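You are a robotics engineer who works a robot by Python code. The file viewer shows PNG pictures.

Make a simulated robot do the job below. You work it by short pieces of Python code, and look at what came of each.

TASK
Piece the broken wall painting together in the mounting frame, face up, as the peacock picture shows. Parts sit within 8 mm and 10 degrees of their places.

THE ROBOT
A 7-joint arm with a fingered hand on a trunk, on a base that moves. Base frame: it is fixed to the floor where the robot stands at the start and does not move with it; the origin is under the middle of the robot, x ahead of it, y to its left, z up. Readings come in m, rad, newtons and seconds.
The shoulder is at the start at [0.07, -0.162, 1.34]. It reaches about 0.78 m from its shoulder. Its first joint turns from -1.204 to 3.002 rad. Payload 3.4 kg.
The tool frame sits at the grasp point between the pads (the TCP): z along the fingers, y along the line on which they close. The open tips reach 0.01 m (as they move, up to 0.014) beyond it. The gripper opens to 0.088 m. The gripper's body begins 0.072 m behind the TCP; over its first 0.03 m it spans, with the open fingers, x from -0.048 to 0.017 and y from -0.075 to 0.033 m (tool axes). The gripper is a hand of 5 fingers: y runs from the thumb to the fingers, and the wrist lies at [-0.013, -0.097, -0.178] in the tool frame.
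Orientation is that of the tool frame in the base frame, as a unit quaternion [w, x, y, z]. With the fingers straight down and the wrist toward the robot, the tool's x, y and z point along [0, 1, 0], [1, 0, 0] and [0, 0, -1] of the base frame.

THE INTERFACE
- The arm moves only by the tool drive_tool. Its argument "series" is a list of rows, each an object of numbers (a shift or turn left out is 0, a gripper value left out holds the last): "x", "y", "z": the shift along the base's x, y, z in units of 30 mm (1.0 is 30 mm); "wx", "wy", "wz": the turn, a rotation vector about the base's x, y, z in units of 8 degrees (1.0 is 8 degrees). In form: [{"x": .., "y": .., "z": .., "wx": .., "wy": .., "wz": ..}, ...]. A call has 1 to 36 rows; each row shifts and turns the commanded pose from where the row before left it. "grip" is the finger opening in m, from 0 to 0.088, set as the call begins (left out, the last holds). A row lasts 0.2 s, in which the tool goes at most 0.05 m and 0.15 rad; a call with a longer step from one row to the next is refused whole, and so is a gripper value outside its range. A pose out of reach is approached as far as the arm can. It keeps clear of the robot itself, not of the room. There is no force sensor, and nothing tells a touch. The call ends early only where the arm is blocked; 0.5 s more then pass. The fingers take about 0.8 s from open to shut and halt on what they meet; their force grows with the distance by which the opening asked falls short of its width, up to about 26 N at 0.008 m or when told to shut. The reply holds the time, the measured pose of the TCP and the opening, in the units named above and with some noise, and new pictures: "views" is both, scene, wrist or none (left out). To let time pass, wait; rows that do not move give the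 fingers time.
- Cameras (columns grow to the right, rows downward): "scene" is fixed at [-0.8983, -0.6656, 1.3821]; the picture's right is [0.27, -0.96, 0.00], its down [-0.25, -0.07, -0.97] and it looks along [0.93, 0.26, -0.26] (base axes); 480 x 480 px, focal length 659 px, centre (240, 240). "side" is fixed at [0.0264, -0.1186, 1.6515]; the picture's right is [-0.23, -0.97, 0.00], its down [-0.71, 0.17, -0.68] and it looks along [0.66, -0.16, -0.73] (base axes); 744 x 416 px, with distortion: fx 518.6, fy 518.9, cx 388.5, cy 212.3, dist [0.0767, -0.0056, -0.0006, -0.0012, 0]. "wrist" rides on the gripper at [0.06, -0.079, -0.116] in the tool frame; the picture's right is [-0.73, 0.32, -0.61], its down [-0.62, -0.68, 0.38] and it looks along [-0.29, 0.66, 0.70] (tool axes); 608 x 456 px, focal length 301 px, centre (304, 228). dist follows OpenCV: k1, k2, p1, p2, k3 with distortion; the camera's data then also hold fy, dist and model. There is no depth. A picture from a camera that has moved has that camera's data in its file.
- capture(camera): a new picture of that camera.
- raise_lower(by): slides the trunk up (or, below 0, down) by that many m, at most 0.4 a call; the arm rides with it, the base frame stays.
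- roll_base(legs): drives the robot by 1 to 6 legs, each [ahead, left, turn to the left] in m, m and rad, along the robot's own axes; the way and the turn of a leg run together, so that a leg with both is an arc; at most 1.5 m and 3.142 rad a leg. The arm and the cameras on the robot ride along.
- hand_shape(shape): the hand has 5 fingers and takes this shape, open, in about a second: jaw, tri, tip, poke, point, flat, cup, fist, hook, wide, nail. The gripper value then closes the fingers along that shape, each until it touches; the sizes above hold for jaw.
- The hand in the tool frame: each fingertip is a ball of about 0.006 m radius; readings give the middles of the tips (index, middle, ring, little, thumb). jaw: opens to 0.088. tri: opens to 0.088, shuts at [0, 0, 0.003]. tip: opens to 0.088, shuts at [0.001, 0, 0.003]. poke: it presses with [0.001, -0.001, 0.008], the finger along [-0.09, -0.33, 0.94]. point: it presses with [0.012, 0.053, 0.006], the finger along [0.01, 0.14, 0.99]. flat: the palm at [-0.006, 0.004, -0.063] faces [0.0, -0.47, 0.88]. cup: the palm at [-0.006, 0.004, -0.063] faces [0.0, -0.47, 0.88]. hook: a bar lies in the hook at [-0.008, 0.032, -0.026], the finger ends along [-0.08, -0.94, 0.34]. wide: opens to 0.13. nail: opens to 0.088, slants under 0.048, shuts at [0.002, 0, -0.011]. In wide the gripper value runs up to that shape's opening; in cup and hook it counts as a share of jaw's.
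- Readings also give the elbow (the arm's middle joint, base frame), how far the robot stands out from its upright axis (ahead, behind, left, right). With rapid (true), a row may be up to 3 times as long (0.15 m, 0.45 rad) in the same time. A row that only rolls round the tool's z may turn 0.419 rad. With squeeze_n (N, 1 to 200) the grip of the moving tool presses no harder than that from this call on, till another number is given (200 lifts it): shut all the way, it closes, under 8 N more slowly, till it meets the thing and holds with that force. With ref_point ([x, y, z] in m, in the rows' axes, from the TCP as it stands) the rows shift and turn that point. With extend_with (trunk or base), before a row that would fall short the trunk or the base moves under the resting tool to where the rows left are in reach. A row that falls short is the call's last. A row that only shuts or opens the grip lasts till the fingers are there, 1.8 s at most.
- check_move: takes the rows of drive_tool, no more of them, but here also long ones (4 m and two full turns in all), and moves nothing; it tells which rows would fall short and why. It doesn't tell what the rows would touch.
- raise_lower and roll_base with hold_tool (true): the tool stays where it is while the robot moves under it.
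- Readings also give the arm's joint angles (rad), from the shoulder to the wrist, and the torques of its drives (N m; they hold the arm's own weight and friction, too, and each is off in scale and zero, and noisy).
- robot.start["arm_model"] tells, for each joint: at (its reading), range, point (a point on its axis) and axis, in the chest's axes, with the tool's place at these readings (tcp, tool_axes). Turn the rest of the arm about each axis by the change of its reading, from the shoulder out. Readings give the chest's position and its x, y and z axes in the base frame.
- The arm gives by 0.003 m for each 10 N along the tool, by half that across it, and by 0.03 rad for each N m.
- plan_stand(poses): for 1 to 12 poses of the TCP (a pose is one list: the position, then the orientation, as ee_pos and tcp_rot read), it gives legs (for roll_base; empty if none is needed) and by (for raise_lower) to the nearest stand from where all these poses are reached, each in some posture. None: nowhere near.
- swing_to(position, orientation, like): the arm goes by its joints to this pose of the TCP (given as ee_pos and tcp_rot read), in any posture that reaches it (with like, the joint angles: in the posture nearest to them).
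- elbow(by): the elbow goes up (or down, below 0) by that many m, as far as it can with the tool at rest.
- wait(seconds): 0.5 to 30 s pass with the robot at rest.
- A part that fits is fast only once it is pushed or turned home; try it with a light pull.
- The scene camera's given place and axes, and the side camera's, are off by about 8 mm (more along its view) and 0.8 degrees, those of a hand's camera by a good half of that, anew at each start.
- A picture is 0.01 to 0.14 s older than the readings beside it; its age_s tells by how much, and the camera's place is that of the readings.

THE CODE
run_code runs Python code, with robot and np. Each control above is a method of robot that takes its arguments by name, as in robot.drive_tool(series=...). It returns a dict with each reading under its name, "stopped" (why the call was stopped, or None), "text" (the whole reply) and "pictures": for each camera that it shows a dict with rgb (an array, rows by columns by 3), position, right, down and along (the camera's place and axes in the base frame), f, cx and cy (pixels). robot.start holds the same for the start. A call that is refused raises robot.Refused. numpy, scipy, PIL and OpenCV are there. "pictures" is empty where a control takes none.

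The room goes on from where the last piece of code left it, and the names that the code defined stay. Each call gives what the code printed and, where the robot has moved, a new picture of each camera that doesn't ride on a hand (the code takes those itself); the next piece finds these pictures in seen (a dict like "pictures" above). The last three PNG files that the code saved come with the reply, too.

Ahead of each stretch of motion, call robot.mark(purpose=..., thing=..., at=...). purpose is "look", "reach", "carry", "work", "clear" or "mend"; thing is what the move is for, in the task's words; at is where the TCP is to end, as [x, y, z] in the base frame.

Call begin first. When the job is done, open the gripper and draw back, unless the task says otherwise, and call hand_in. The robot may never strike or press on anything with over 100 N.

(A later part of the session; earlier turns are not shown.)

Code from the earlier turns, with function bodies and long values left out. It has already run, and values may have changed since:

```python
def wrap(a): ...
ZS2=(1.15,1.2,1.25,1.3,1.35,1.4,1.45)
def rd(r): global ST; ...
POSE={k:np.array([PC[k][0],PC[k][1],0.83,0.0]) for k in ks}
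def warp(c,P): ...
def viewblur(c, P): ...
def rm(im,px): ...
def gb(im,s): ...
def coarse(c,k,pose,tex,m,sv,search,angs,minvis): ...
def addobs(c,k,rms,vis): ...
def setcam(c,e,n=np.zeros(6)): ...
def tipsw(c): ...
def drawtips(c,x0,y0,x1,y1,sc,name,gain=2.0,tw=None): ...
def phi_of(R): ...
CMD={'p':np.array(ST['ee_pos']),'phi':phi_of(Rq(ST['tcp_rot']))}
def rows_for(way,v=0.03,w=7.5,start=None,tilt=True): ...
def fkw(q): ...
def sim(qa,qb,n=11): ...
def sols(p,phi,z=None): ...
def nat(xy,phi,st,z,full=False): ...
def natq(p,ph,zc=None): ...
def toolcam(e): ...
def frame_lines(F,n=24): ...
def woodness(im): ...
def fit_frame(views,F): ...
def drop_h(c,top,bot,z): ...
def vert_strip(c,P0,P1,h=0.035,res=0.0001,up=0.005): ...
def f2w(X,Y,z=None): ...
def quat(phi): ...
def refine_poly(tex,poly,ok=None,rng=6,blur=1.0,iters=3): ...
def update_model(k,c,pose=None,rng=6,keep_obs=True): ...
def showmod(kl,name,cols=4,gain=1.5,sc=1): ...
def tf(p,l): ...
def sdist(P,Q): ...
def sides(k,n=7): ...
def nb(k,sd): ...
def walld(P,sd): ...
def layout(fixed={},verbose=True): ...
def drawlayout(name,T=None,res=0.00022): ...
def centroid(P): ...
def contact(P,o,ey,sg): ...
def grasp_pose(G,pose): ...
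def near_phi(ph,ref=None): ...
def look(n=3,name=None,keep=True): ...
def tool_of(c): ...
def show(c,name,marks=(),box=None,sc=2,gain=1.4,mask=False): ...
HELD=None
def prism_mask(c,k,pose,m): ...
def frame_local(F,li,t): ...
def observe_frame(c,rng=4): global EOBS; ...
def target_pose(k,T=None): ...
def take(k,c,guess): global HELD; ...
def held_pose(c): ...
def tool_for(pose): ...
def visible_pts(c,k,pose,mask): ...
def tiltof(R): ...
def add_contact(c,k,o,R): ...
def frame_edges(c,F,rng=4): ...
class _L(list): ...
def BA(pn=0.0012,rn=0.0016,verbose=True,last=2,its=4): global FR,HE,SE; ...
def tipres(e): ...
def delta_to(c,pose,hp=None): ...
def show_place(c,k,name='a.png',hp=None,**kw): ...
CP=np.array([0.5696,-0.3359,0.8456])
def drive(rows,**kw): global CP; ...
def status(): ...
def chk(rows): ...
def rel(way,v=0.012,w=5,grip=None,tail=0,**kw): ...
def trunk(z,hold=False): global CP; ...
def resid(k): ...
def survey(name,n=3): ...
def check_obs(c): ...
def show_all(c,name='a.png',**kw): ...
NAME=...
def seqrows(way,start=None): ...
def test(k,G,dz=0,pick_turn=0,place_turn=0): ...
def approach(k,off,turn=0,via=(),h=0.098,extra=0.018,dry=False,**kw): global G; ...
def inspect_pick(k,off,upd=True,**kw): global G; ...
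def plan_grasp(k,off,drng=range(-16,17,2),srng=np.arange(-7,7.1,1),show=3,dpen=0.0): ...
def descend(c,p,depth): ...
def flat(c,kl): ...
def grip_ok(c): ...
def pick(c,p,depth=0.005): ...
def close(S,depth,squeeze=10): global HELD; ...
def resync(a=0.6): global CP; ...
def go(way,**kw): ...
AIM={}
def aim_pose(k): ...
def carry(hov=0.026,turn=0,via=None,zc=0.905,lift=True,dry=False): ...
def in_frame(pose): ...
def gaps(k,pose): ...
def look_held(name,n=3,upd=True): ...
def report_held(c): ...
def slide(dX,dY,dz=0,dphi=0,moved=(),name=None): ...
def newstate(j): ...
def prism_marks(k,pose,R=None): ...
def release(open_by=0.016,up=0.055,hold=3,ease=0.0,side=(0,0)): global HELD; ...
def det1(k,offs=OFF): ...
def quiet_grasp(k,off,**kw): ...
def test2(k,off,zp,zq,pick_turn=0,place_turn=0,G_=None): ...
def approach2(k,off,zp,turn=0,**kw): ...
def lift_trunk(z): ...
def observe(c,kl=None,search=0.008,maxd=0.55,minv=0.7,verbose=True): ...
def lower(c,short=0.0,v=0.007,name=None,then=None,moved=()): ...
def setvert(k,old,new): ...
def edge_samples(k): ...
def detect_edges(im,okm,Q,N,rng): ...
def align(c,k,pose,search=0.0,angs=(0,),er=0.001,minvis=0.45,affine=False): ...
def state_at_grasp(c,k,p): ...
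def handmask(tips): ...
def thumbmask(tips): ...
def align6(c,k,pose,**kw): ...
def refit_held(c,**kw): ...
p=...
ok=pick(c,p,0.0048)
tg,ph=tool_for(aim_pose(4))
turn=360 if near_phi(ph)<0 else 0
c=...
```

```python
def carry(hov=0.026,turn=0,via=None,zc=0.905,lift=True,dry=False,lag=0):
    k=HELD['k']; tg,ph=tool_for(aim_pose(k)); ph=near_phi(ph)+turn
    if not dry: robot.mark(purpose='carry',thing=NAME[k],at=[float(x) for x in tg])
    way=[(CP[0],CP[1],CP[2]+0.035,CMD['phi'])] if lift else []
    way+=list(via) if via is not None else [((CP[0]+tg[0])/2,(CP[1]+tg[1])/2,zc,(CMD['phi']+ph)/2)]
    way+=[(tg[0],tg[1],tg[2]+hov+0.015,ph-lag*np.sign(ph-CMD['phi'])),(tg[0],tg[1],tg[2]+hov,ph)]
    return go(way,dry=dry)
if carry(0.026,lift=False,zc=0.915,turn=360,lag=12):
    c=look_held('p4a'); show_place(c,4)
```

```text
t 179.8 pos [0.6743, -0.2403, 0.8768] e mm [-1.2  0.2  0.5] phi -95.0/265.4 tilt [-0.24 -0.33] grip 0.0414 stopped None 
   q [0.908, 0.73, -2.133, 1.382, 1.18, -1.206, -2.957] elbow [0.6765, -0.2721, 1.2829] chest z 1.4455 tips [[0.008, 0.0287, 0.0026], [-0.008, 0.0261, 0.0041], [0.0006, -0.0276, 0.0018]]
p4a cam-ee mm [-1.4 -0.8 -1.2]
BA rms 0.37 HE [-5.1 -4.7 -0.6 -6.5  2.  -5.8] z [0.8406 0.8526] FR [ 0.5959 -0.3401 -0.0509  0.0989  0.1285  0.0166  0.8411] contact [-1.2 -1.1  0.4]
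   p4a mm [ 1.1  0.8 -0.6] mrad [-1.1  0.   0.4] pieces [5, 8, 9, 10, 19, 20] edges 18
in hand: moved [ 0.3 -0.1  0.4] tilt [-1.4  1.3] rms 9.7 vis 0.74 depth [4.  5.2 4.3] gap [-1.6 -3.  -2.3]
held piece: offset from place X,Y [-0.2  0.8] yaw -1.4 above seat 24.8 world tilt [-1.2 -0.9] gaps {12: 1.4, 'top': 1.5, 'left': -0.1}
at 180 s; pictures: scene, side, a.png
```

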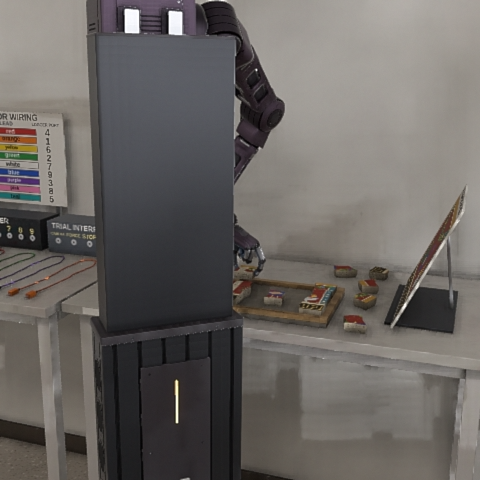

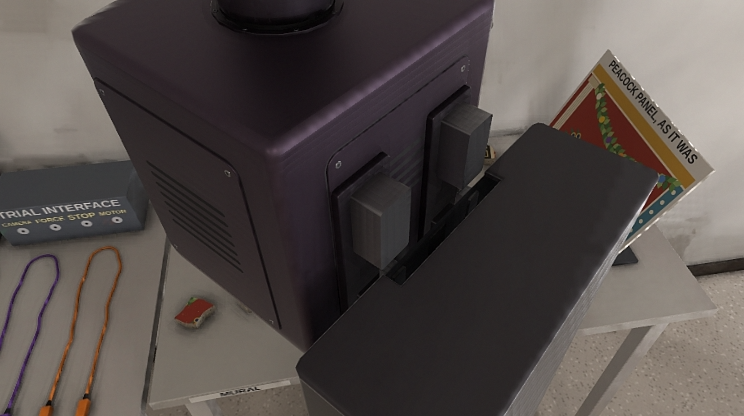

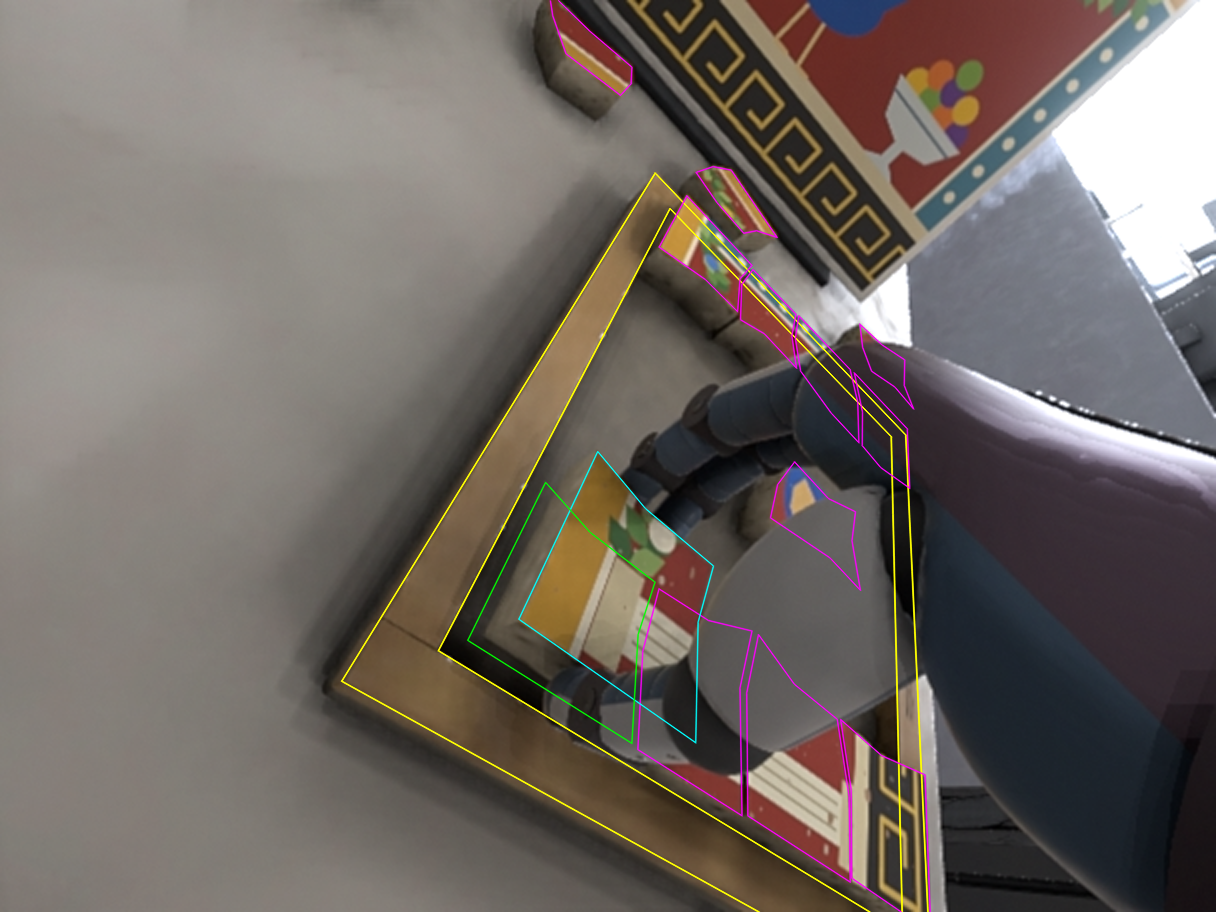

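```python
AIM[4]=(0.1,0.0,0)
c=lower(c,0.0007); show_place(c,4)
```

```text
lower [  0.3  -0.8 -24.1] 1.4 aimed gaps {12: 2.2, 'top': 1.6, 'left': 1.4}
t 181.4 pos [0.6745, -0.2412, 0.8533] e mm [-0.6 -0.   0.8] phi -93.2/266.8 tilt [-0.11  0.12] grip 0.0417 stopped None 
   q [0.848, 0.674, -2.129, 1.265, 1.171, -1.155, -3.002] elbow [0.6683, -0.2645, 1.2646] chest z 1.4456 tips [[0.008, 0.0287, 0.0026], [-0.008, 0.0261, 0.0041], [0.0009, -0.0288, 0.0022]]
p4b cam-ee mm [-0.3 -0.3 -1. ]
BA rms 0.37 HE [-5.1 -4.7 -0.7 -6.6  1.9 -5.8] z [0.8406 0.8526] FR [ 0.5959 -0.3401 -0.051   0.0989  0.1285  0.0166  0.8411] contact [-1.2 -1.1  0.4]
   p4b mm [ 0.1  0.8 -1.2] mrad [ 1.4  0.4 -0. ] pieces [5, 8, 19, 20] edges 10
in hand: moved [-0.2 -0.3 -0.4] tilt [-1.5  1.5] rms 10.1 vis 0.74 depth [4.3 5.4 5.2] gap [-1.1 -2.8 -1.5]
held piece: offset from place X,Y [-0.6  0.3] yaw 1.1 above seat 1.3 world tilt [-1.5 -1.4] gaps {12: 1.1, 'top': 1.8, 'left': 0.9}
at 181 s; pictures: scene, side, a.png
```

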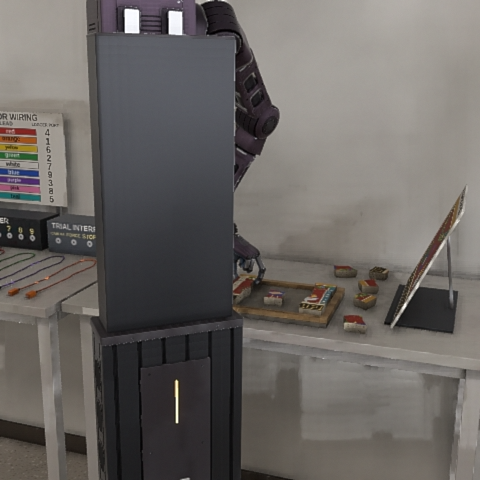

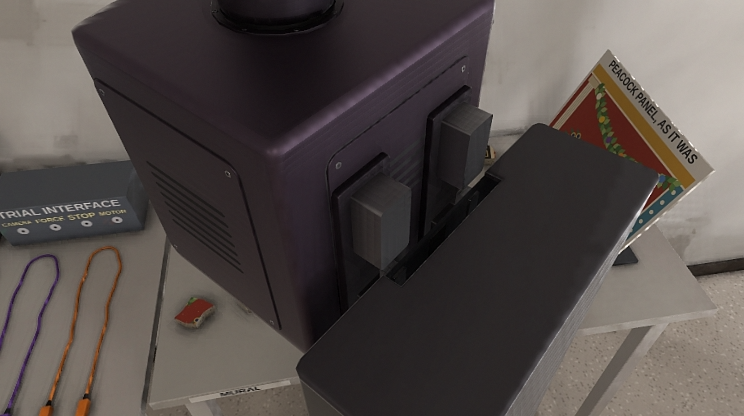

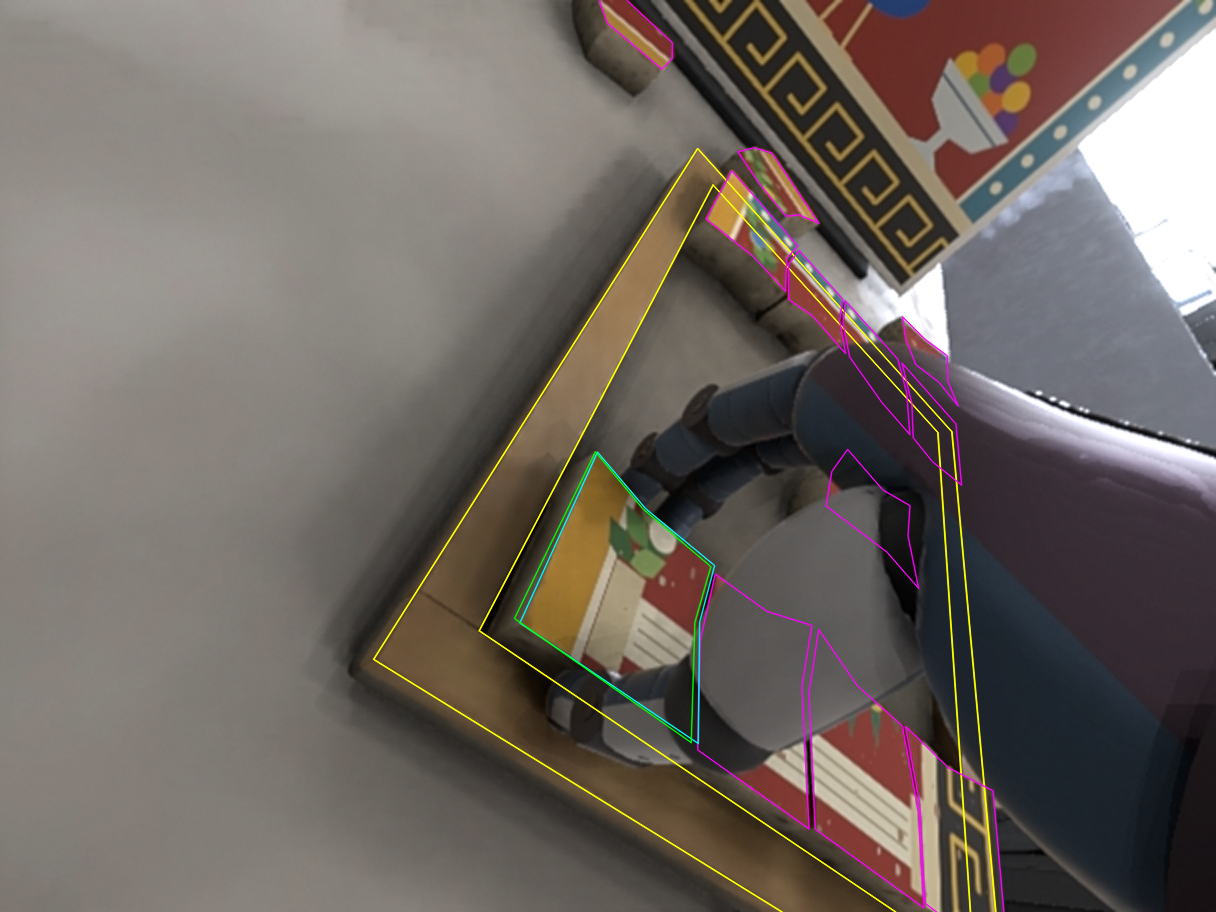

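```python
c=release(ease=0.0005,up=0.05); show_all(c)
for t in (0,-360):
    test2(9,180,1.35,1.35,t,360 if t else 0)
for zp in (1.36,1.40,1.44):
    for off in (0,180):
        test2(16,off,zp,zp,0,0)
for off in (0,180):
    g=plan_grasp(16,off,show=1); g=plan_grasp(10,off,show=1); g=plan_grasp(9,off,show=1)
```

```text
t 183.9 pos [0.6752, -0.2409, 0.9021] e mm [ 0.1  0.1 -0.2] phi -93.2/266.8 tilt [-0.11  0.  ] grip 0.0586 stopped None 
   q [0.962, 0.794, -2.136, 1.518, 1.138, -1.264, -2.927] elbow [0.6833, -0.2837, 1.3011] chest z 1.4455 tips [[0.0077, 0.0349, 0.004], [-0.0069, 0.0347, 0.0028], [-0.0002, -0.0362, 0.0036]]
r4 cam-ee mm [-0.4 -1.3 -1.7]
BA rms 0.36 HE [-5.1 -4.7 -0.7 -6.6  1.9 -5.8] z [0.8406 0.8526] FR [ 0.5959 -0.3401 -0.051   0.0989  0.1286  0.0165  0.8411] contact [-1.2 -1.1  0.4]
   r4 mm [ 0.1  0.2 -0.8] mrad [-0.1 -0.  -0.5] pieces [4, 8, 9, 10, 19, 20] edges 16
placed: {14: (0.1, -0.9, 0.4), 19: (0.1, 0.2, -1.2), 8: (0.9, -0.8, -0.4), 20: (1.3, 2.0, 1.1), 18: (1.1, 0.1, 0.8), 3: (-0.0, -0.5, 0.1), 5: (-1.0, 0.8, 0.1), 12: (-0.1, 0.9, 0.4), 4: (0.2, -0.4, 2.0)}
  piece 4 dz mm -0.4 tilt [-0.  0.] rms 1.7 vis 0.89
gaps {12: 1.1, 'top': 0.6, 'left': 1.2}
9 trunk 1.35 1.35 phi 267 -> 284 -> 171 would fall short: row 1, 2, 3, 4, 5 (row 1: joint 3, 7 at its end (1 is at the shoulder); short by 0.215 m and 0.192 rad; another posture of the arm r
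9 trunk 1.35 1.35 phi 267 -> -76 -> 171 every row is in reach
16 trunk 1.36 1.36 phi 267 -> 194 -> 357 would fall short: row 5, 6 (row 5: joint 3, 6 at its end (1 is at the shoulder); short by 0.141 m and 0.995 rad; another posture of the arm reaches th
16 trunk 1.36 1.36 phi 267 -> 374 -> 537 would fall short: row 1, 2, 3, 4, 5 (row 1: joint 3, 6, 7 at its end (1 is at the shoulder); short by 0.122 m and 0.82 rad; another posture of the arm
16 trunk 1.4 1.4 phi 267 -> 194 -> 357 would fall short: row 5, 6 (row 5: joint 3, 7 at its end (1 is at the shoulder); short by 0.101 m and 0.716 rad; another posture of the arm reaches th
16 trunk 1.4 1.4 phi 267 -> 374 -> 537 would fall short: row 1, 2, 3, 4, 5 (row 1: joint 3, 6, 7 at its end (1 is at the shoulder); short by 0.115 m and 0.82 rad; another posture of the arm
16 trunk 1.44 1.44 phi 267 -> 194 -> 357 would fall short: row 2, 5, 6 (row 2: the arm is stretched; short by 0.011 m and 0.0 rad; another posture of the arm reaches the last pose; with exten
16 trunk 1.44 1.44 phi 267 -> 374 -> 537 would fall short: row 1, 2, 3, 4, 5 (row 1: joint 3, 7 at its end (1 is at the shoulder); short by 0.117 m and 0.855 rad; another posture of the arm r
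cost 0.58 d 0 s -2 width 54.8 (0, 0, 2) 0.1
cost 0.50 d 0 s 2 width 47.9 (0, 0, 1) -0.1
cost 0.34 d 0 s 0 width 41.2 (1, 1, -3) -0.3
cost 0.81 d -2 s 2 width 53.5 (12, -11, 2) 0.2
cost 4.04 d 8 s -4 width 47.2 (9, -8, -8) -0.6
cost 1.25 d -6 s 0 width 41.7 (-7, 3, 7) -0.1
at 184 s; pictures: scene, side, a.png
```

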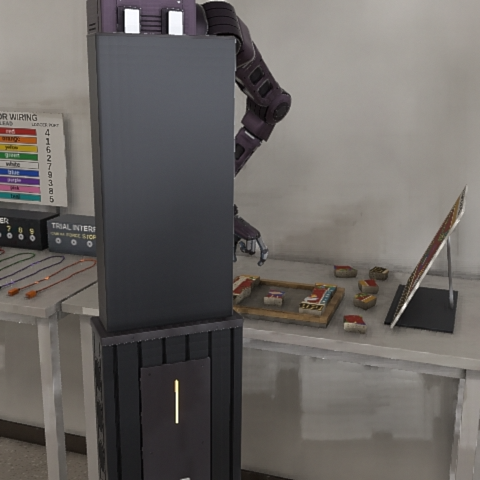

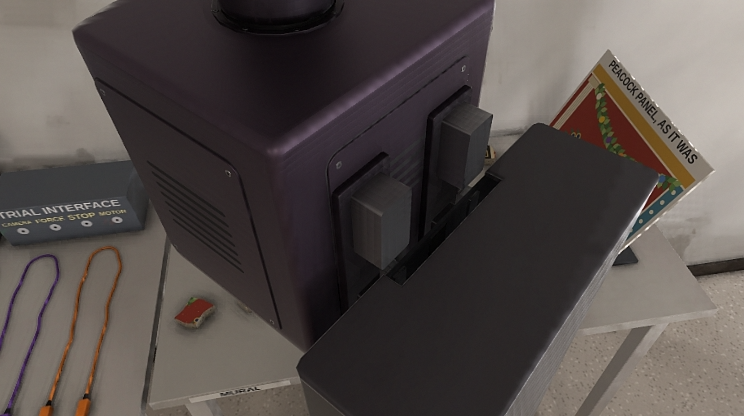

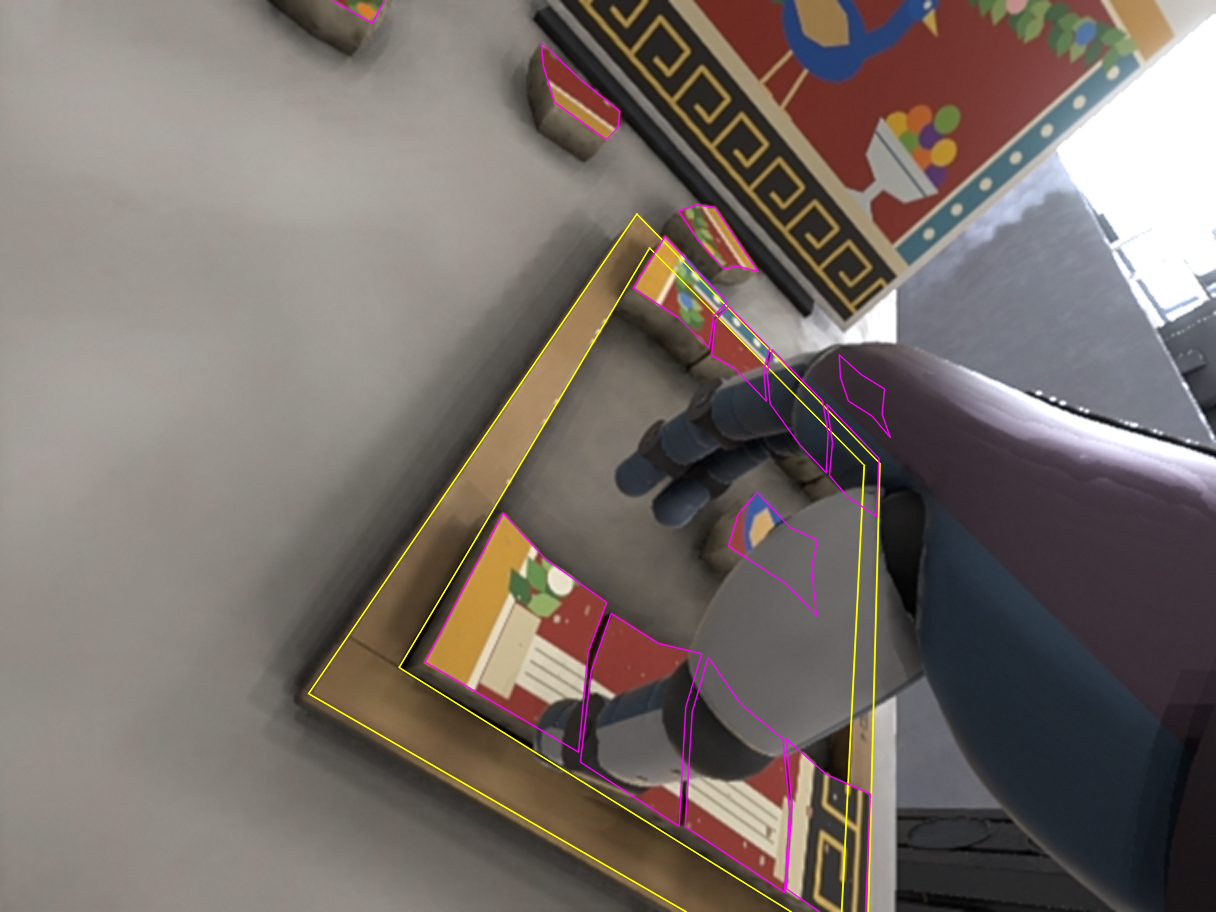

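```python
for zp in (1.36,1.39):
    for zq in (1.39,1.44):
        test2(16,0,zp,zq,0,-360)
```

```text
16 trunk 1.36 1.39 phi 267 -> 194 -> -3 every row is in reach
16 trunk 1.36 1.44 phi 267 -> 194 -> -3 every row is in reach
16 trunk 1.39 1.39 phi 267 -> 194 -> -3 every row is in reach
16 trunk 1.39 1.44 phi 267 -> 194 -> -3 every row is in reach
at 184 s; pictures: scene, side
```

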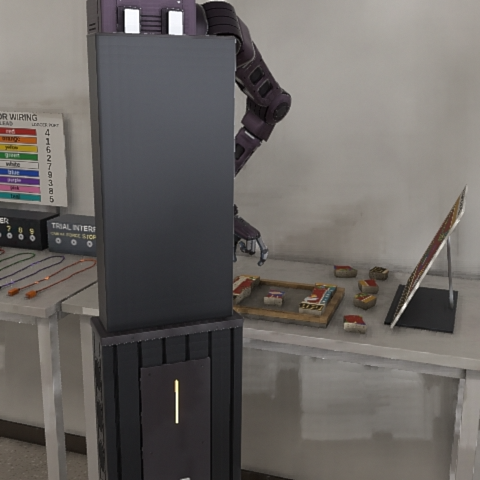

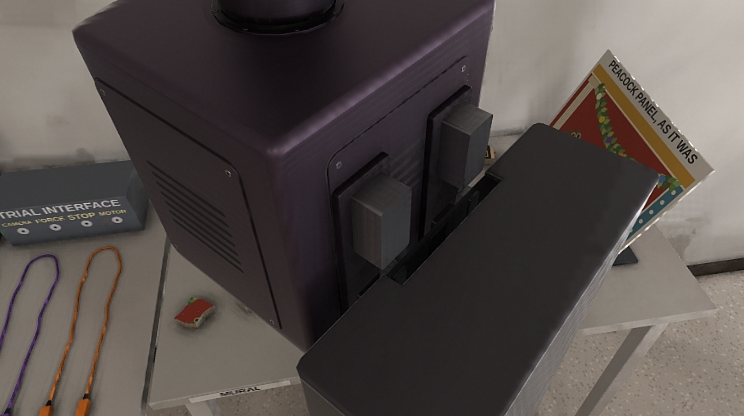

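```python
def chain(steps,verbose=True):
    """steps: (k,off,zp,zq,pickphi_ref,placephi_ref or None)"""
    z0=ST['chest position'][2]; way=[]; lab=[]
    for k,off,zp,zq,r1,r2 in steps:
        G_=quiet_grasp(k,off); a=z0-zp; b=z0-zq
        gx,gy,gp=grasp_pose(G_,POSE[k]); gp=near_phi(gp,r1); tx,ty,tp=grasp_pose(G_,target_pose(k))
        way+=[(gx,gy,0.94+a,gp),(gx,gy,0.838+a,gp)]; lab+=['%d hover'%k,'%d grasp'%k]
        if r2 is not None:
            tp=near_phi(tp,r2)
            way+=[(gx,gy,0.89+a,gp),((gx+tx)/2,(gy+ty)/2,0.905+min(a,b),(gp+tp)/2),(tx,ty,0.89+b,tp),(tx,ty,0.85+b,tp),(tx,ty,0.90+b,tp)]; lab+=['%d %s'%(k,s) for s in('lift','mid','over','seat','up')]
    try: t=robot.check_move(series=seqrows(way))['text'].split('\n')[0][:260]
    except robot.Refused as ex: t='refused '+str(ex)[:100]
    print([s[0] for s in steps],t)
    if 'every row' not in t: print('   ',list(enumerate(lab,1)))
for z10 in (1.40,1.44):
  for z9 in (1.30,1.35,1.40):
    chain([(16,0,1.38,1.44,194,-3),(10,0,z10,1.44,-114,-3),(9,180,z9,1.35,-76,None)])
for k in (16,10,9): det1(k)
print(ZS2)
```

```text
[16, 10, 9] would fall short: row 8, 9, 10, 11, 12, 15, 16 (row 8: joint 5 at its end (1 is at the shoulder); short by 0.133 m and 1.553 rad; another posture of the arm reaches the last pose; with extend_with the robot looks for a place from which the rows are in reach)
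    [(1, '16 hover'), (2, '16 grasp'), (3, '16 lift'), (4, '16 mid'), (5, '16 over'), (6, '16 seat'), (7, '16 up'), (8, '10 hover'), (9, '10 grasp'), (10, '10 lift'), (11, '10 mid'), (12, '10 over'), (13, '10 seat'), (14, '10 up'), (15, '9 hover'), (16, '9 grasp')]
[16, 10, 9] would fall short: row 8, 9, 10, 11, 12, 15, 16 (row 8: joint 5 at its end (1 is at the shoulder); short by 0.133 m and 1.553 rad; another posture of the arm reaches the last pose; with extend_with the robot looks for a place from which the rows are in reach)
    [(1, '16 hover'), (2, '16 grasp'), (3, '16 lift'), (4, '16 mid'), (5, '16 over'), (6, '16 seat'), (7, '16 up'), (8, '10 hover'), (9, '10 grasp'), (10, '10 lift'), (11, '10 mid'), (12, '10 over'), (13, '10 seat'), (14, '10 up'), (15, '9 hover'), (16, '9 grasp')]
[16, 10, 9] would fall short: row 8, 9, 10, 11, 12, 15, 16 (row 8: joint 5 at its end (1 is at the shoulder); short by 0.133 m and 1.553 rad; another posture of the arm reaches the last pose; with extend_with the robot looks for a place from which the rows are in reach)
    [(1, '16 hover'), (2, '16 grasp'), (3, '16 lift'), (4, '16 mid'), (5, '16 over'), (6, '16 seat'), (7, '16 up'), (8, '10 hover'), (9, '10 grasp'), (10, '10 lift'), (11, '10 mid'), (12, '10 over'), (13, '10 seat'), (14, '10 up'), (15, '9 hover'), (16, '9 grasp')]
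[16, 10, 9] would fall short: row 8, 9, 10, 11, 12, 15, 16 (row 8: joint 5 at its end (1 is at the shoulder); short by 0.119 m and 1.518 rad; another posture of the arm reaches the last pose; with extend_with the robot looks for a place from which the rows are in reach)
    [(1, '16 hover'), (2, '16 grasp'), (3, '16 lift'), (4, '16 mid'), (5, '16 over'), (6, '16 seat'), (7, '16 up'), (8, '10 hover'), (9, '10 grasp'), (10, '10 lift'), (11, '10 mid'), (12, '10 over'), (13, '10 seat'), (14, '10 up'), (15, '9 hover'), (16, '9 grasp')]
[16, 10, 9] would fall short: row 8, 9, 10, 11, 12, 15, 16 (row 8: joint 5 at its end (1 is at the shoulder); short by 0.119 m and 1.518 rad; another posture of the arm reaches the last pose; with extend_with the robot looks for a place from which the rows are in reach)
    [(1, '16 hover'), (2, '16 grasp'), (3, '16 lift'), (4, '16 mid'), (5, '16 over'), (6, '16 seat'), (7, '16 up'), (8, '10 hover'), (9, '10 grasp'), (10, '10 lift'), (11, '10 mid'), (12, '10 over'), (13, '10 seat'), (14, '10 up'), (15, '9 hover'), (16, '9 grasp')]
[16, 10, 9] would fall short: row 8, 9, 10, 11, 12, 15, 16 (row 8: joint 5 at its end (1 is at the shoulder); short by 0.119 m and 1.518 rad; another posture of the arm reaches the last pose; with extend_with the robot looks for a place from which the rows are in reach)
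    [(1, '16 hover'), (2, '16 grasp'), (3, '16 lift'), (4, '16 mid'), (5, '16 over'), (6, '16 seat'), (7, '16 up'), (8, '10 hover'), (9, '10 grasp'), (10, '10 lift'), (11, '10 mid'), (12, '10 over'), (13, '10 seat'), (14, '10 up'), (15, '9 hover'), (16, '9 grasp')]
16    0:  -165->  -2  333333.  .124455 cost 0.38 d 0 s -2 
16  180:    14-> 177  ....134  .1.3433 cost 0.91 d 0 s 2 
16   90:   -63->  99  ...1.11  ..12464 cost 1.78 d 12 s -2 
16  -90:   113-> -83  3457999  ...1223 cost 2.00 d 9 s -3 
10    0:  -114->  -2  ....445  ..13456 cost 1.02 d 0 s 3 
10  180:    71->-176  ...2...  ..12344 cost 4.18 d 6 s -4 
10   90:   -30->  81  1235556  1223899 cost 0.36 d -6 s 0 
10  -90:   143->-104  .......  ....123 cost 1.26 d -12 s 2 
 9    0:   109->  -2  .......  ..23556 cost 0.34 d 0 s 0 
 9  180:   -76-> 171  ..1556.  ..13443 cost 1.25 d -6 s 0 
 9   90:  -160->  87  .......  .122598 cost 6.25 d 0 s 4 
 9  -90:    37-> -74  1234...  ....123 cost 6.84 d 18 s -6 
(1.15, 1.2, 1.25, 1.3, 1.35, 1.4, 1.45)
at 184 s; pictures: scene, side
```

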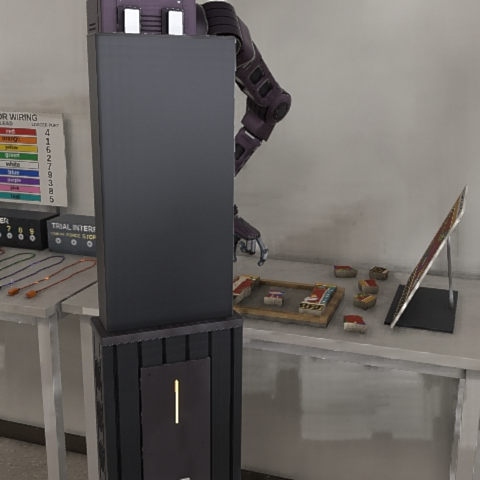

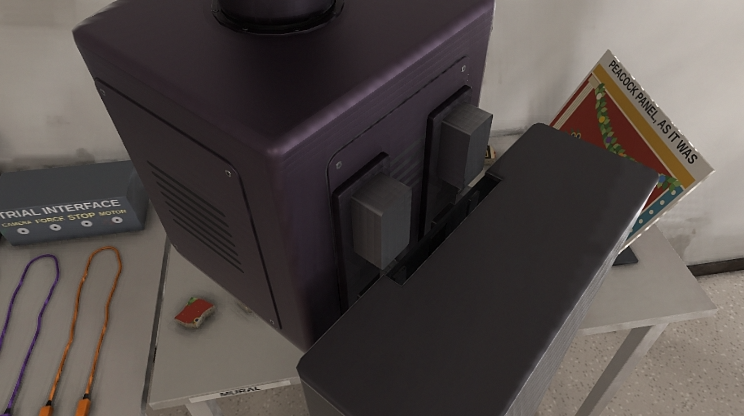

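```python
print([j['range'] for j in robot.start['arm_model']['joints']] if 'joints' in robot.start['arm_model'] else robot.start['arm_model'])
opts=[(16,0,1.38,1.44),(16,180,1.44,1.40),(10,0,1.42,1.44),(10,90,1.38,1.44),(9,180,1.33,1.35),(6,90,1.33,1.40),(7,90,1.28,1.44),(1,0,1.22,1.45),(2,180,1.28,1.35),(13,0,1.44,1.44),(15,0,1.42,1.44),(15,90,1.40,1.44),(17,0,1.40,1.44),(17,90,1.40,1.44),(11,180,1.42,1.42),(11,90,1.42,1.44)]
for k,off,zp,zq in opts:
    G_=quiet_grasp(k,off); gx,gy,gp=grasp_pose(G_,POSE[k]); tx,ty,tp=grasp_pose(G_,target_pose(k))
    try:
        a=natq((gx,gy,0.838),gp,zp); b=natq((tx,ty,0.852),tp,zq)
        print('%2d %4d pick %5.0f'%(k,off,wrap(gp)),np.round(a,2),' place %5.0f'%wrap(tp),np.round(b,2))
    except Exception as e: print(k,off,e)
```

```text
{'at': [1.24966, 1.90922, -1.65911, 1.75301, 1.80362, -0.53634, -0.30439], 'range': [[-1.15192, 2.96706], [-0.40143, 2.56563], [-2.56563, 2.56563], [0.03491, 2.51327], [-2.86234, 2.86234], [-1.41372, 1.41372], [-3.00197, 3.00197]], 'point': [[0.0705, -0.0915, 0.0002], [0.0705, -0.158, 0.0004], [0.0413, -0.2454, 0.0104], [-0.0021, -0.4588, 0.0228], [0.0692, -0.5, -0.009], [0.2301, -0.5275, -0.0787], [0.2632, -0.5277, -0.1227]], 'axis': [[0.0, -1.0, 0.0027], [-0.316, -0.0026, -0.9488], [-0.3149, -0.943, 0.1074], [0.3937, -0.0268, 0.9189], [0.9064, -0.1553, -0.3928], [-0.2398, -0.9547, -0.1761], [0.6014, -0.0037, -0.7989]], 'slides': [False, False, False, False, False, False, False], 'tcp': [0.3269, -0.5157, -0.2567], 'tool_axes': [[0.0005, 1.0, -0.0043], [1.0, -0.0005, -0.0005], [-0.0005, -0.0043, -1.0]]}
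16    0 pick  -166 [ 1.06  0.27 -2.19  0.91  2.28 -1.07 -2.39]  place    -3 [-0.51  1.03 -0.72  1.44 -0.65 -0.65  2.44]
16  180 pick    14 [ 0.02  0.24 -0.78  1.35 -0.5  -1.02  1.46]  place   177 [ 0.58  1.13 -1.8   1.01  2.24 -1.03 -2.97]
10    0 pick  -114 [-0.05  1.11 -1.14  1.    1.13 -0.88  2.8 ]  place    -3 [-0.5   0.71 -0.35  1.58 -0.38 -0.75  1.7 ]
10   90 pick   -30 [-0.54  0.15  1.05  1.39  0.51 -0.63  0.08]  place    81 [ 0.01  1.09 -1.18  1.19 -3.02 -0.38 -2.55]
 9  180 pick   -76 [-0.2   1.37 -0.87  1.27  0.77 -0.84  2.47]  place   171 [ 0.85  1.25 -1.96  1.31  2.21 -1.01 -2.7 ]
 6   90 pick   -55 [ 0.77  1.21 -1.84  1.    0.87 -0.67  2.18]  place    93 [-0.41  1.23 -0.8   1.37  3.02 -0.47 -2.56]
 7   90 pick   -22 [-0.01  1.32 -0.86  0.74  1.78 -0.18  0.43]  place    81 [-0.77  0.24  0.49  1.45  1.46 -0.96 -1.91]
 1    0 pick    -3 [ 1.33  0.4  -1.97  0.79  1.   -0.9   1.55]  place    -3 [-0.92  0.13  0.29  1.55 -0.56 -0.18  1.24]
 2  180 pick   -11 [ 1.19  0.62 -1.92  1.    0.78 -0.91  1.8 ]  place   165 [ 0.77  1.29 -1.96  1.72  1.99 -0.71 -2.28]
13    0 pick    58 [ 0.41  0.79 -1.4   1.24 -0.24 -0.24  1.39]  place   -15 [-0.75  0.45 -0.38  1.74 -0.73 -0.99  1.95]
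15    0 pick    90 [ 0.03  0.76 -0.87  1.49  1.04 -0.38 -0.63]  place     0 [-0.83  0.13  0.42  1.57  0.24 -0.24  0.36]
15   90 pick   171 [ 0.93  0.62 -2.03  1.18  2.19 -0.82 -2.2 ]  place    81 [-0.69  0.97 -0.46  1.22  2.97 -0.51 -2.61]
17    0 pick    56 [ 0.2   0.23 -0.87  1.37 -0.09 -0.78  0.68]  place     6 [-0.49  0.86 -0.65  1.64 -0.58 -0.78  2.  ]
17   90 pick   152 [ 0.88  0.16 -1.83  0.65  2.25 -0.86 -1.92]  place   102 [ 0.13  1.12 -1.39  1.24  3.1  -0.46 -2.64]
11  180 pick   -74 [-0.9   0.15  0.49  1.5  -0.24 -0.8   1.9 ]  place  -180 [ 0.39  1.14 -1.64  1.16  2.07 -0.92 -2.88]
11   90 pick  -176 [-0.66  0.99 -0.47  1.07  1.63 -0.97  3.13]  place    78 [-0.52  1.03 -0.62  1.06  3.11 -0.6  -2.6 ]
at 184 s; pictures: none, as the robot has not moved
```

```python
def chain(steps):
    """steps: (k,off,zp,zq,pickphi_ref,placephi_ref or None[,frac of way at mid-turn])"""
    z0=ST['chest position'][2]; way=[]; lab=[]
    for s in steps:
        k,off,zp,zq,r1,r2=s[:6]; fr=s[6] if len(s)>6 else [(0.5,0.5)]
        G_=quiet_grasp(k,off); a=z0-zp; b=z0-zq
        gx,gy,gp=grasp_pose(G_,POSE[k]); gp=near_phi(gp,r1); tx,ty,tp=grasp_pose(G_,target_pose(k))
        way+=[(gx,gy,0.94+a,gp),(gx,gy,0.838+a,gp)]; lab+=['%d hover'%k,'%d grasp'%k]
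        if r2 is not None:
            tp=near_phi(tp,r2)
            way+=[(gx,gy,0.89+a,gp)]+[(gx+(tx-gx)*f,gy+(ty-gy)*f,0.905+min(a,b),gp+(tp-gp)*g) for f,g in fr]+[(tx,ty,0.89+b,tp),(tx,ty,0.85+b,tp),(tx,ty,0.90+b,tp)]; lab+=['%d %s'%(k,s) for s in['lift']+['mid']*len(fr)+['over','seat','up']]
    try: t=robot.check_move(series=seqrows(way))['text'].split('\n')[0][:200]
    except robot.Refused as ex: t='refused '+str(ex)[:100]
    m=re.search(r'row (\d+)',t)
    print([s[0] for s in steps],t,lab[int(m.group(1))-1] if m else '')
import re
for fr in ([(0.15,0.6),(0.5,0.9)],[(0.25,0.5),(0.6,0.85)],[(0.05,0.7),(0.4,0.95)]):
  for zq in (1.40,1.44):
    print(fr,zq); chain([(16,0,1.38,zq,194,-3,fr),(10,0,1.42,1.44,-114,-3),(9,180,1.33,1.35,-76,None)])
```

```text
[(0.15, 0.6), (0.5, 0.9)] 1.4
[16, 10, 9] every row is in reach 
[(0.15, 0.6), (0.5, 0.9)] 1.44
[16, 10, 9] every row is in reach 
[(0.25, 0.5), (0.6, 0.85)] 1.4
[16, 10, 9] every row is in reach 
[(0.25, 0.5), (0.6, 0.85)] 1.44
[16, 10, 9] would fall short: row 13, 14, 15, 16 (row 13: the arm would meet the robot's body; short by 0.082 m and 0.611 rad; another posture of the arm reaches the last pose; with extend_with the robot looks fo 10 over
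[(0.05, 0.7), (0.4, 0.95)] 1.4
[16, 10, 9] every row is in reach 
[(0.05, 0.7), (0.4, 0.95)] 1.44
[16, 10, 9] every row is in reach
at 184 s; pictures: scene, side
```

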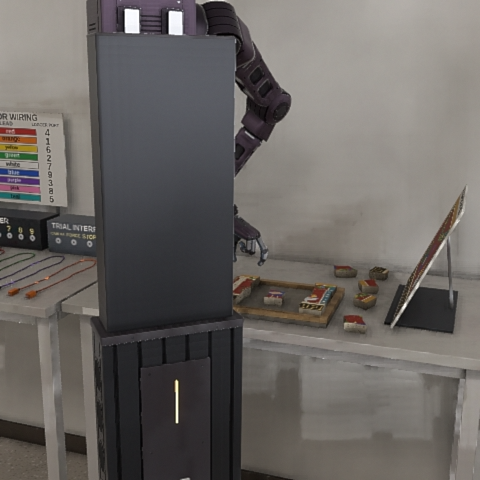

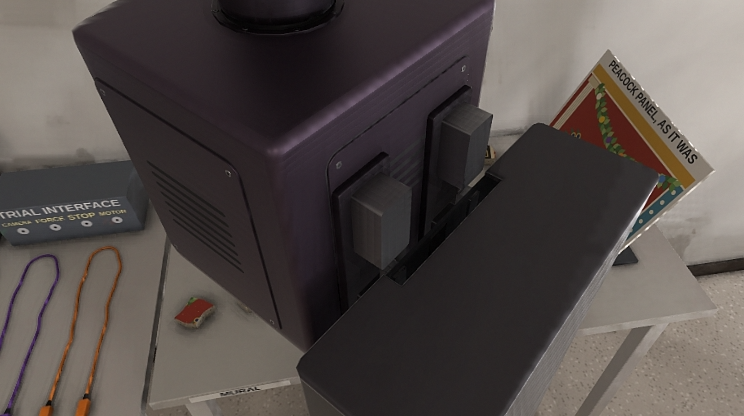

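```python
if approach2(16,0,1.37):
    c,p=inspect_pick(16,0)
```

```text
cost 0.58 d 0 s -2 width 54.8 (0, 0, 2) 0.1
t 186.7 pos [0.6123, 0.0004, 1.0133] e mm [ 1.6 -1.9 -0.8] phi -166.0/194.2 tilt [-0.53 -0.31] grip 0.0733 stopped None 
   q [1.236, 0.511, -1.983, 1.407, 2.046, -1.171, -2.04] elbow [0.7025, -0.1762, 1.3411] chest z 1.4475 tips [[0.0086, 0.0418, 0.0038], [-0.0067, 0.0418, 0.0029], [0.0, -0.0445, 0.0022]]
t 188.2 pos [0.6118, 0.0007, 0.9372] e mm [ 0.2 -0.5  1.1] phi -165.9/194.2 tilt [-0.53 -0.31] grip 0.0733 stopped None 
   q [1.246, 0.508, -1.998, 1.405, 2.059, -1.164, -2.049] elbow [0.7047, -0.1713, 1.2716] chest z 1.3706 tips [[0.0086, 0.0418, 0.0038], [-0.0067, 0.0418, 0.0029], [0.0, -0.0445, 0.0022]]
h16 cam-ee mm [-1.2 -2.  -2.5]
BA rms 0.37 HE [-5.1 -4.7 -0.7 -6.6  2.  -5.7] z [0.8406 0.8526] FR [ 0.5959 -0.3401 -0.0509  0.0989  0.1285  0.0165  0.8411] contact [-1.2 -1.   0.5]
   h16 mm [0.8 1.7 0.2] mrad [-1.9  0.4 -0.6] pieces [5, 15, 16, 17, 19] edges 0
placed: {14: (0.1, -0.9, 0.4), 19: (0.0, 0.2, -1.2), 8: (0.9, -0.8, -0.4), 20: (1.3, 2.0, 1.1), 18: (1.1, 0.1, 0.8), 3: (-0.0, -0.5, 0.1), 5: (-0.9, 0.8, -0.0), 12: (-0.1, 0.9, 0.4), 4: (0.2, -0.4, 2.0)}
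vis 1.0 rms 2.0031429759030526
cost 0.39 d 0 s -1 width 54.8 (-1, -1, 3) 0.2
cost 0.87 d -2 s -2 width 54.9 (1, 1, 3) -0.3
clearance to others mm 46.2 to itself [8.3 8.5 8.4]
at 188 s; pictures: scene, side, a.png, b.png
```

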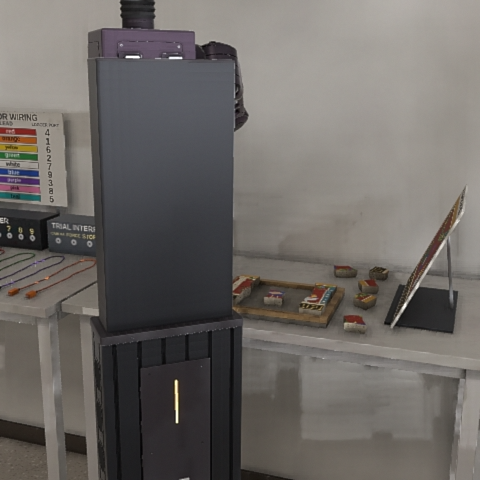

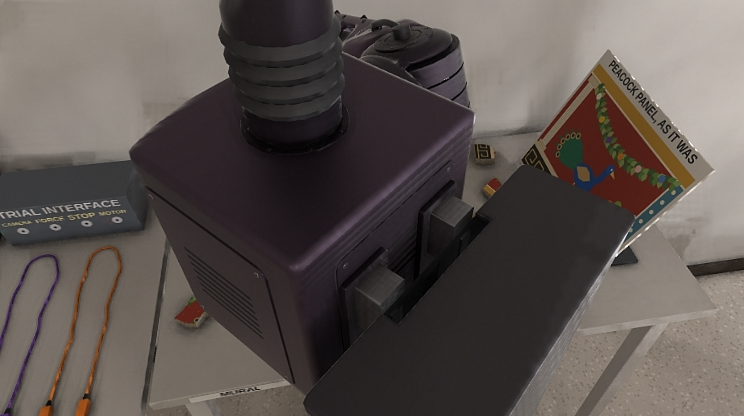

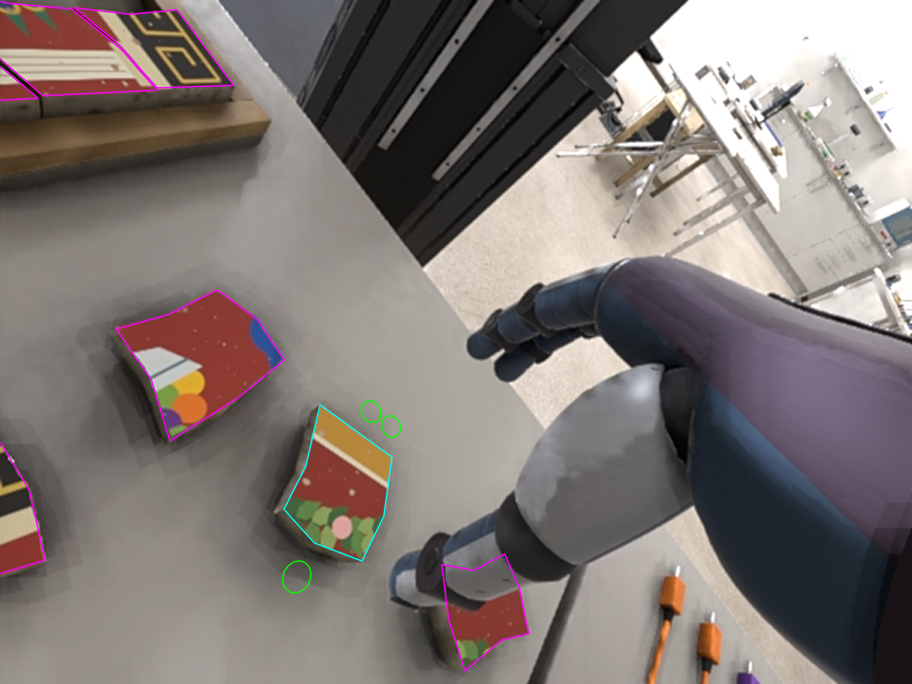

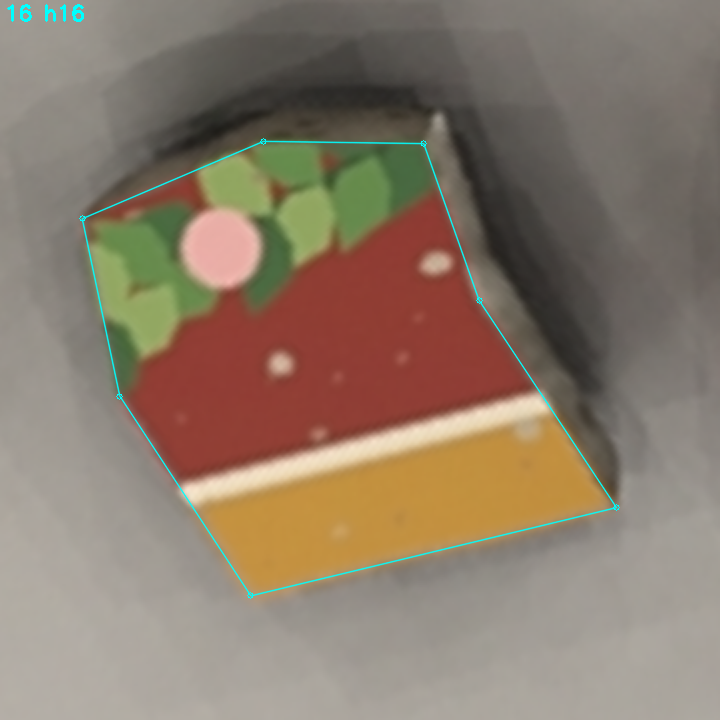

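```python
ok=pick(c,p,0.0045); print(ok)
print(gaps(16,target_pose(16)))
```

```text
descend [-0.0016 -0.0007 -0.0968] 0.1877385655720616
t 189.8 pos [0.61, 0.0012, 0.8375] e mm [-0.1  1.  -2.4] phi -165.6/194.4 tilt [-0.48 -0.06] grip 0.0733 stopped None 
   q [1.019, 0.34, -1.99, 0.991, 2.066, -1.143, -2.286] elbow [0.6595, -0.1446, 1.1998] chest z 1.3677 tips [[0.0086, 0.0418, 0.0038], [-0.0067, 0.0418, 0.0029], [0.0, -0.0445, 0.0022]]
g16 cam-ee mm [-1.2 -0.5 -0.4]
at grasp: offset in tool mm [ 0.3 -0.3] depth [6.2 5.3 5.1] gap [ 8.9  9.1 10.5] tilt [-0.2  0.3] rms 6.5 vis 0.87
t 191.7 pos [0.6101, 0.0012, 0.8377] e mm [-0.   1.  -2.2] phi -165.8/194.4 tilt [-0.23 -0.11] grip 0.0506 stopped None 
   q [1.021, 0.34, -1.99, 0.993, 2.066, -1.141, -2.285] elbow [0.6595, -0.1446, 1.1998] chest z 1.3677 tips [[0.008, 0.031, 0.0041], [-0.0072, 0.0308, 0.0034], [0.0002, -0.033, 0.0027]]
c16 cam-ee mm [-0.7 -0.4 -0.6]
held: shift in tool [0.2 0.3 0.2] turn 1.3 depth [6.6 5.9 5.2] gap [-2.3 -1.9 -0.7] tilt [-0.2  0. ] rms 9.0 vis 0.82
True
{8: 2.6, 20: 1.7, 'top': 1.1}
at 192 s; pictures: scene, side, a.png
```

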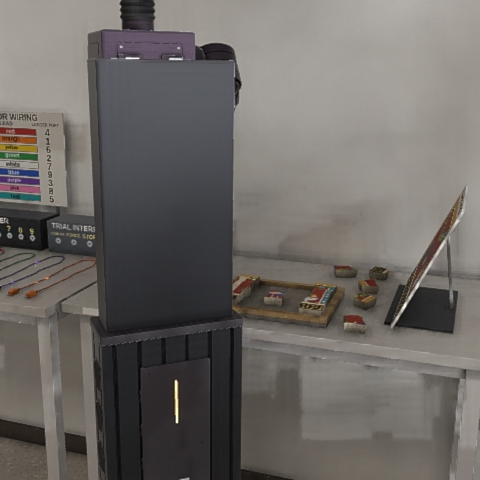

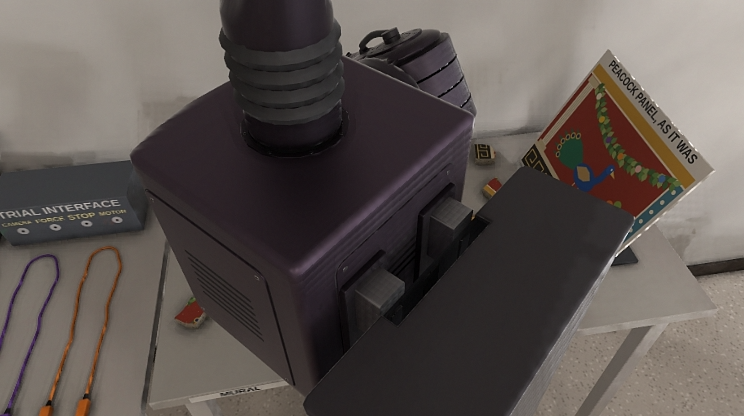

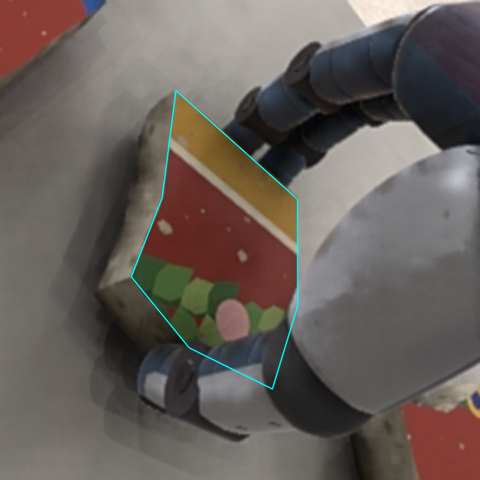

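```python
def vias(fr,ref,zc=0.912):
    k=HELD['k']; tg,ph=tool_for(aim_pose(k)); ph2=near_phi(ph,ref); turn=ph2-near_phi(ph)
    return [(CP[0]+(tg[0]-CP[0])*f,CP[1]+(tg[1]-CP[1])*f,zc,CMD['phi']+(ph2-CMD['phi'])*g) for f,g in fr],turn
AIM[16]=(0.2,-0.3,0)
lift_trunk(1.43)
v,turn=vias([(0.12,0.55),(0.45,0.88)],-3); print(v,turn)
print(carry(0.026,lift=False,via=v,turn=turn,dry=True))
```

```text
t 193.1 pos [0.6103, 0.0006, 0.9002] e mm [ 0.2  0.4 -2. ] phi -165.8/194.4 tilt [-0.23 -0.11] grip 0.0495 stopped None 
   q [1.014, 0.339, -1.981, 0.983, 2.059, -1.147, -2.29] elbow [0.6587, -0.1448, 1.2634] chest z 1.4305 tips [[0.007, 0.0304, 0.0035], [-0.007, 0.0291, 0.0025], [0.0002, -0.033, 0.0027]]
[(np.float64(0.61664951622181), np.float64(-0.04724436568182148), 0.912, np.float64(86.53413044891)), (np.float64(0.6342860886727569), np.float64(-0.1783233899374642), 0.912, np.float64(21.83522961614537))] -360.0
True
at 193 s; pictures: scene, side
```

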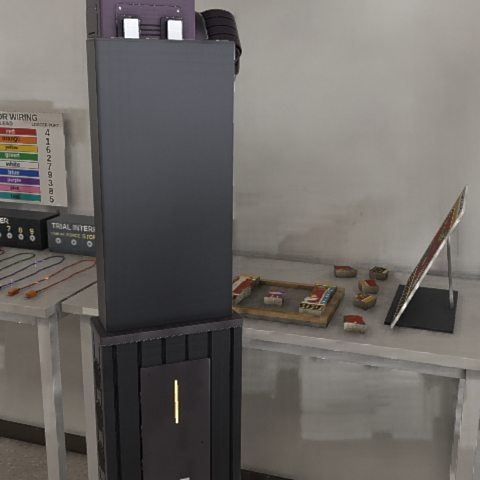

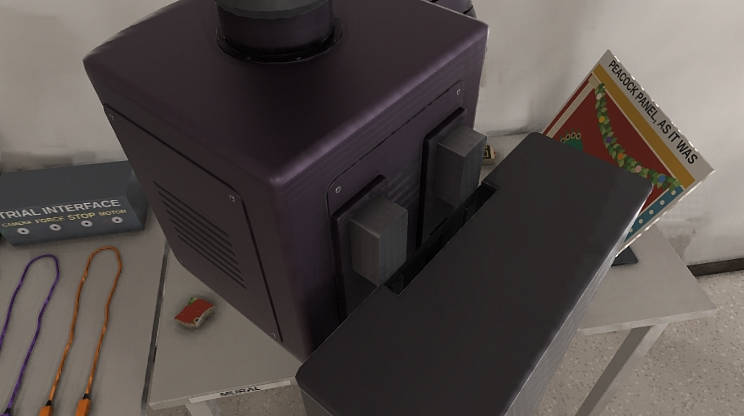

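```python
if carry(0.026,lift=False,via=v,turn=turn):
    c=look_held('p16a'); show_place(c,16)
```

```text
t 200.2 pos [0.6635, -0.3982, 0.8758] e mm [-0.2 -1.4 -0.3] phi -1.9/-1.7 tilt [ 0.57 -0.09] grip 0.0488 stopped None 
   q [0.421, 1.227, -2.086, 1.613, 2.578, 0.984, -0.218] elbow [0.6228, -0.4308, 1.31] chest z 1.4302 tips [[0.008, 0.0298, 0.0025], [-0.007, 0.0291, 0.0025], [-0.0001, -0.0323, 0.0019]]
p16a cam-ee mm [-0.   0.2 -0.6]
BA rms 0.37 HE [-5.1 -4.7 -0.7 -6.6  1.9 -5.7] z [0.8406 0.8526] FR [ 0.5959 -0.3401 -0.0509  0.0989  0.1286  0.0165  0.8411] contact [-1.2 -1.1  0.5]
   p16a mm [ 0.2  0.1 -0.1] mrad [ 0.6  1.  -1.5] pieces [4, 6, 10, 20] edges 27
misfits {20: (array([-0.1,  0. ]), np.float64(1.2), 2.5, np.float64(0.65))}
in hand: moved [ 0.3 -0.8 -0.4] tilt [0.4 0.5] rms 7.9 vis 0.81 depth [5.2 5.3 5.1] gap [-2.6 -2.9 -2.2]
held piece: offset from place X,Y [-0.8 -1.4] yaw 0.1 above seat 25.6 world tilt [-0.1  0.5] gaps {8: 1.2, 20: 0.7, 'top': 1.9}
at 200 s; pictures: scene, side, a.png
```

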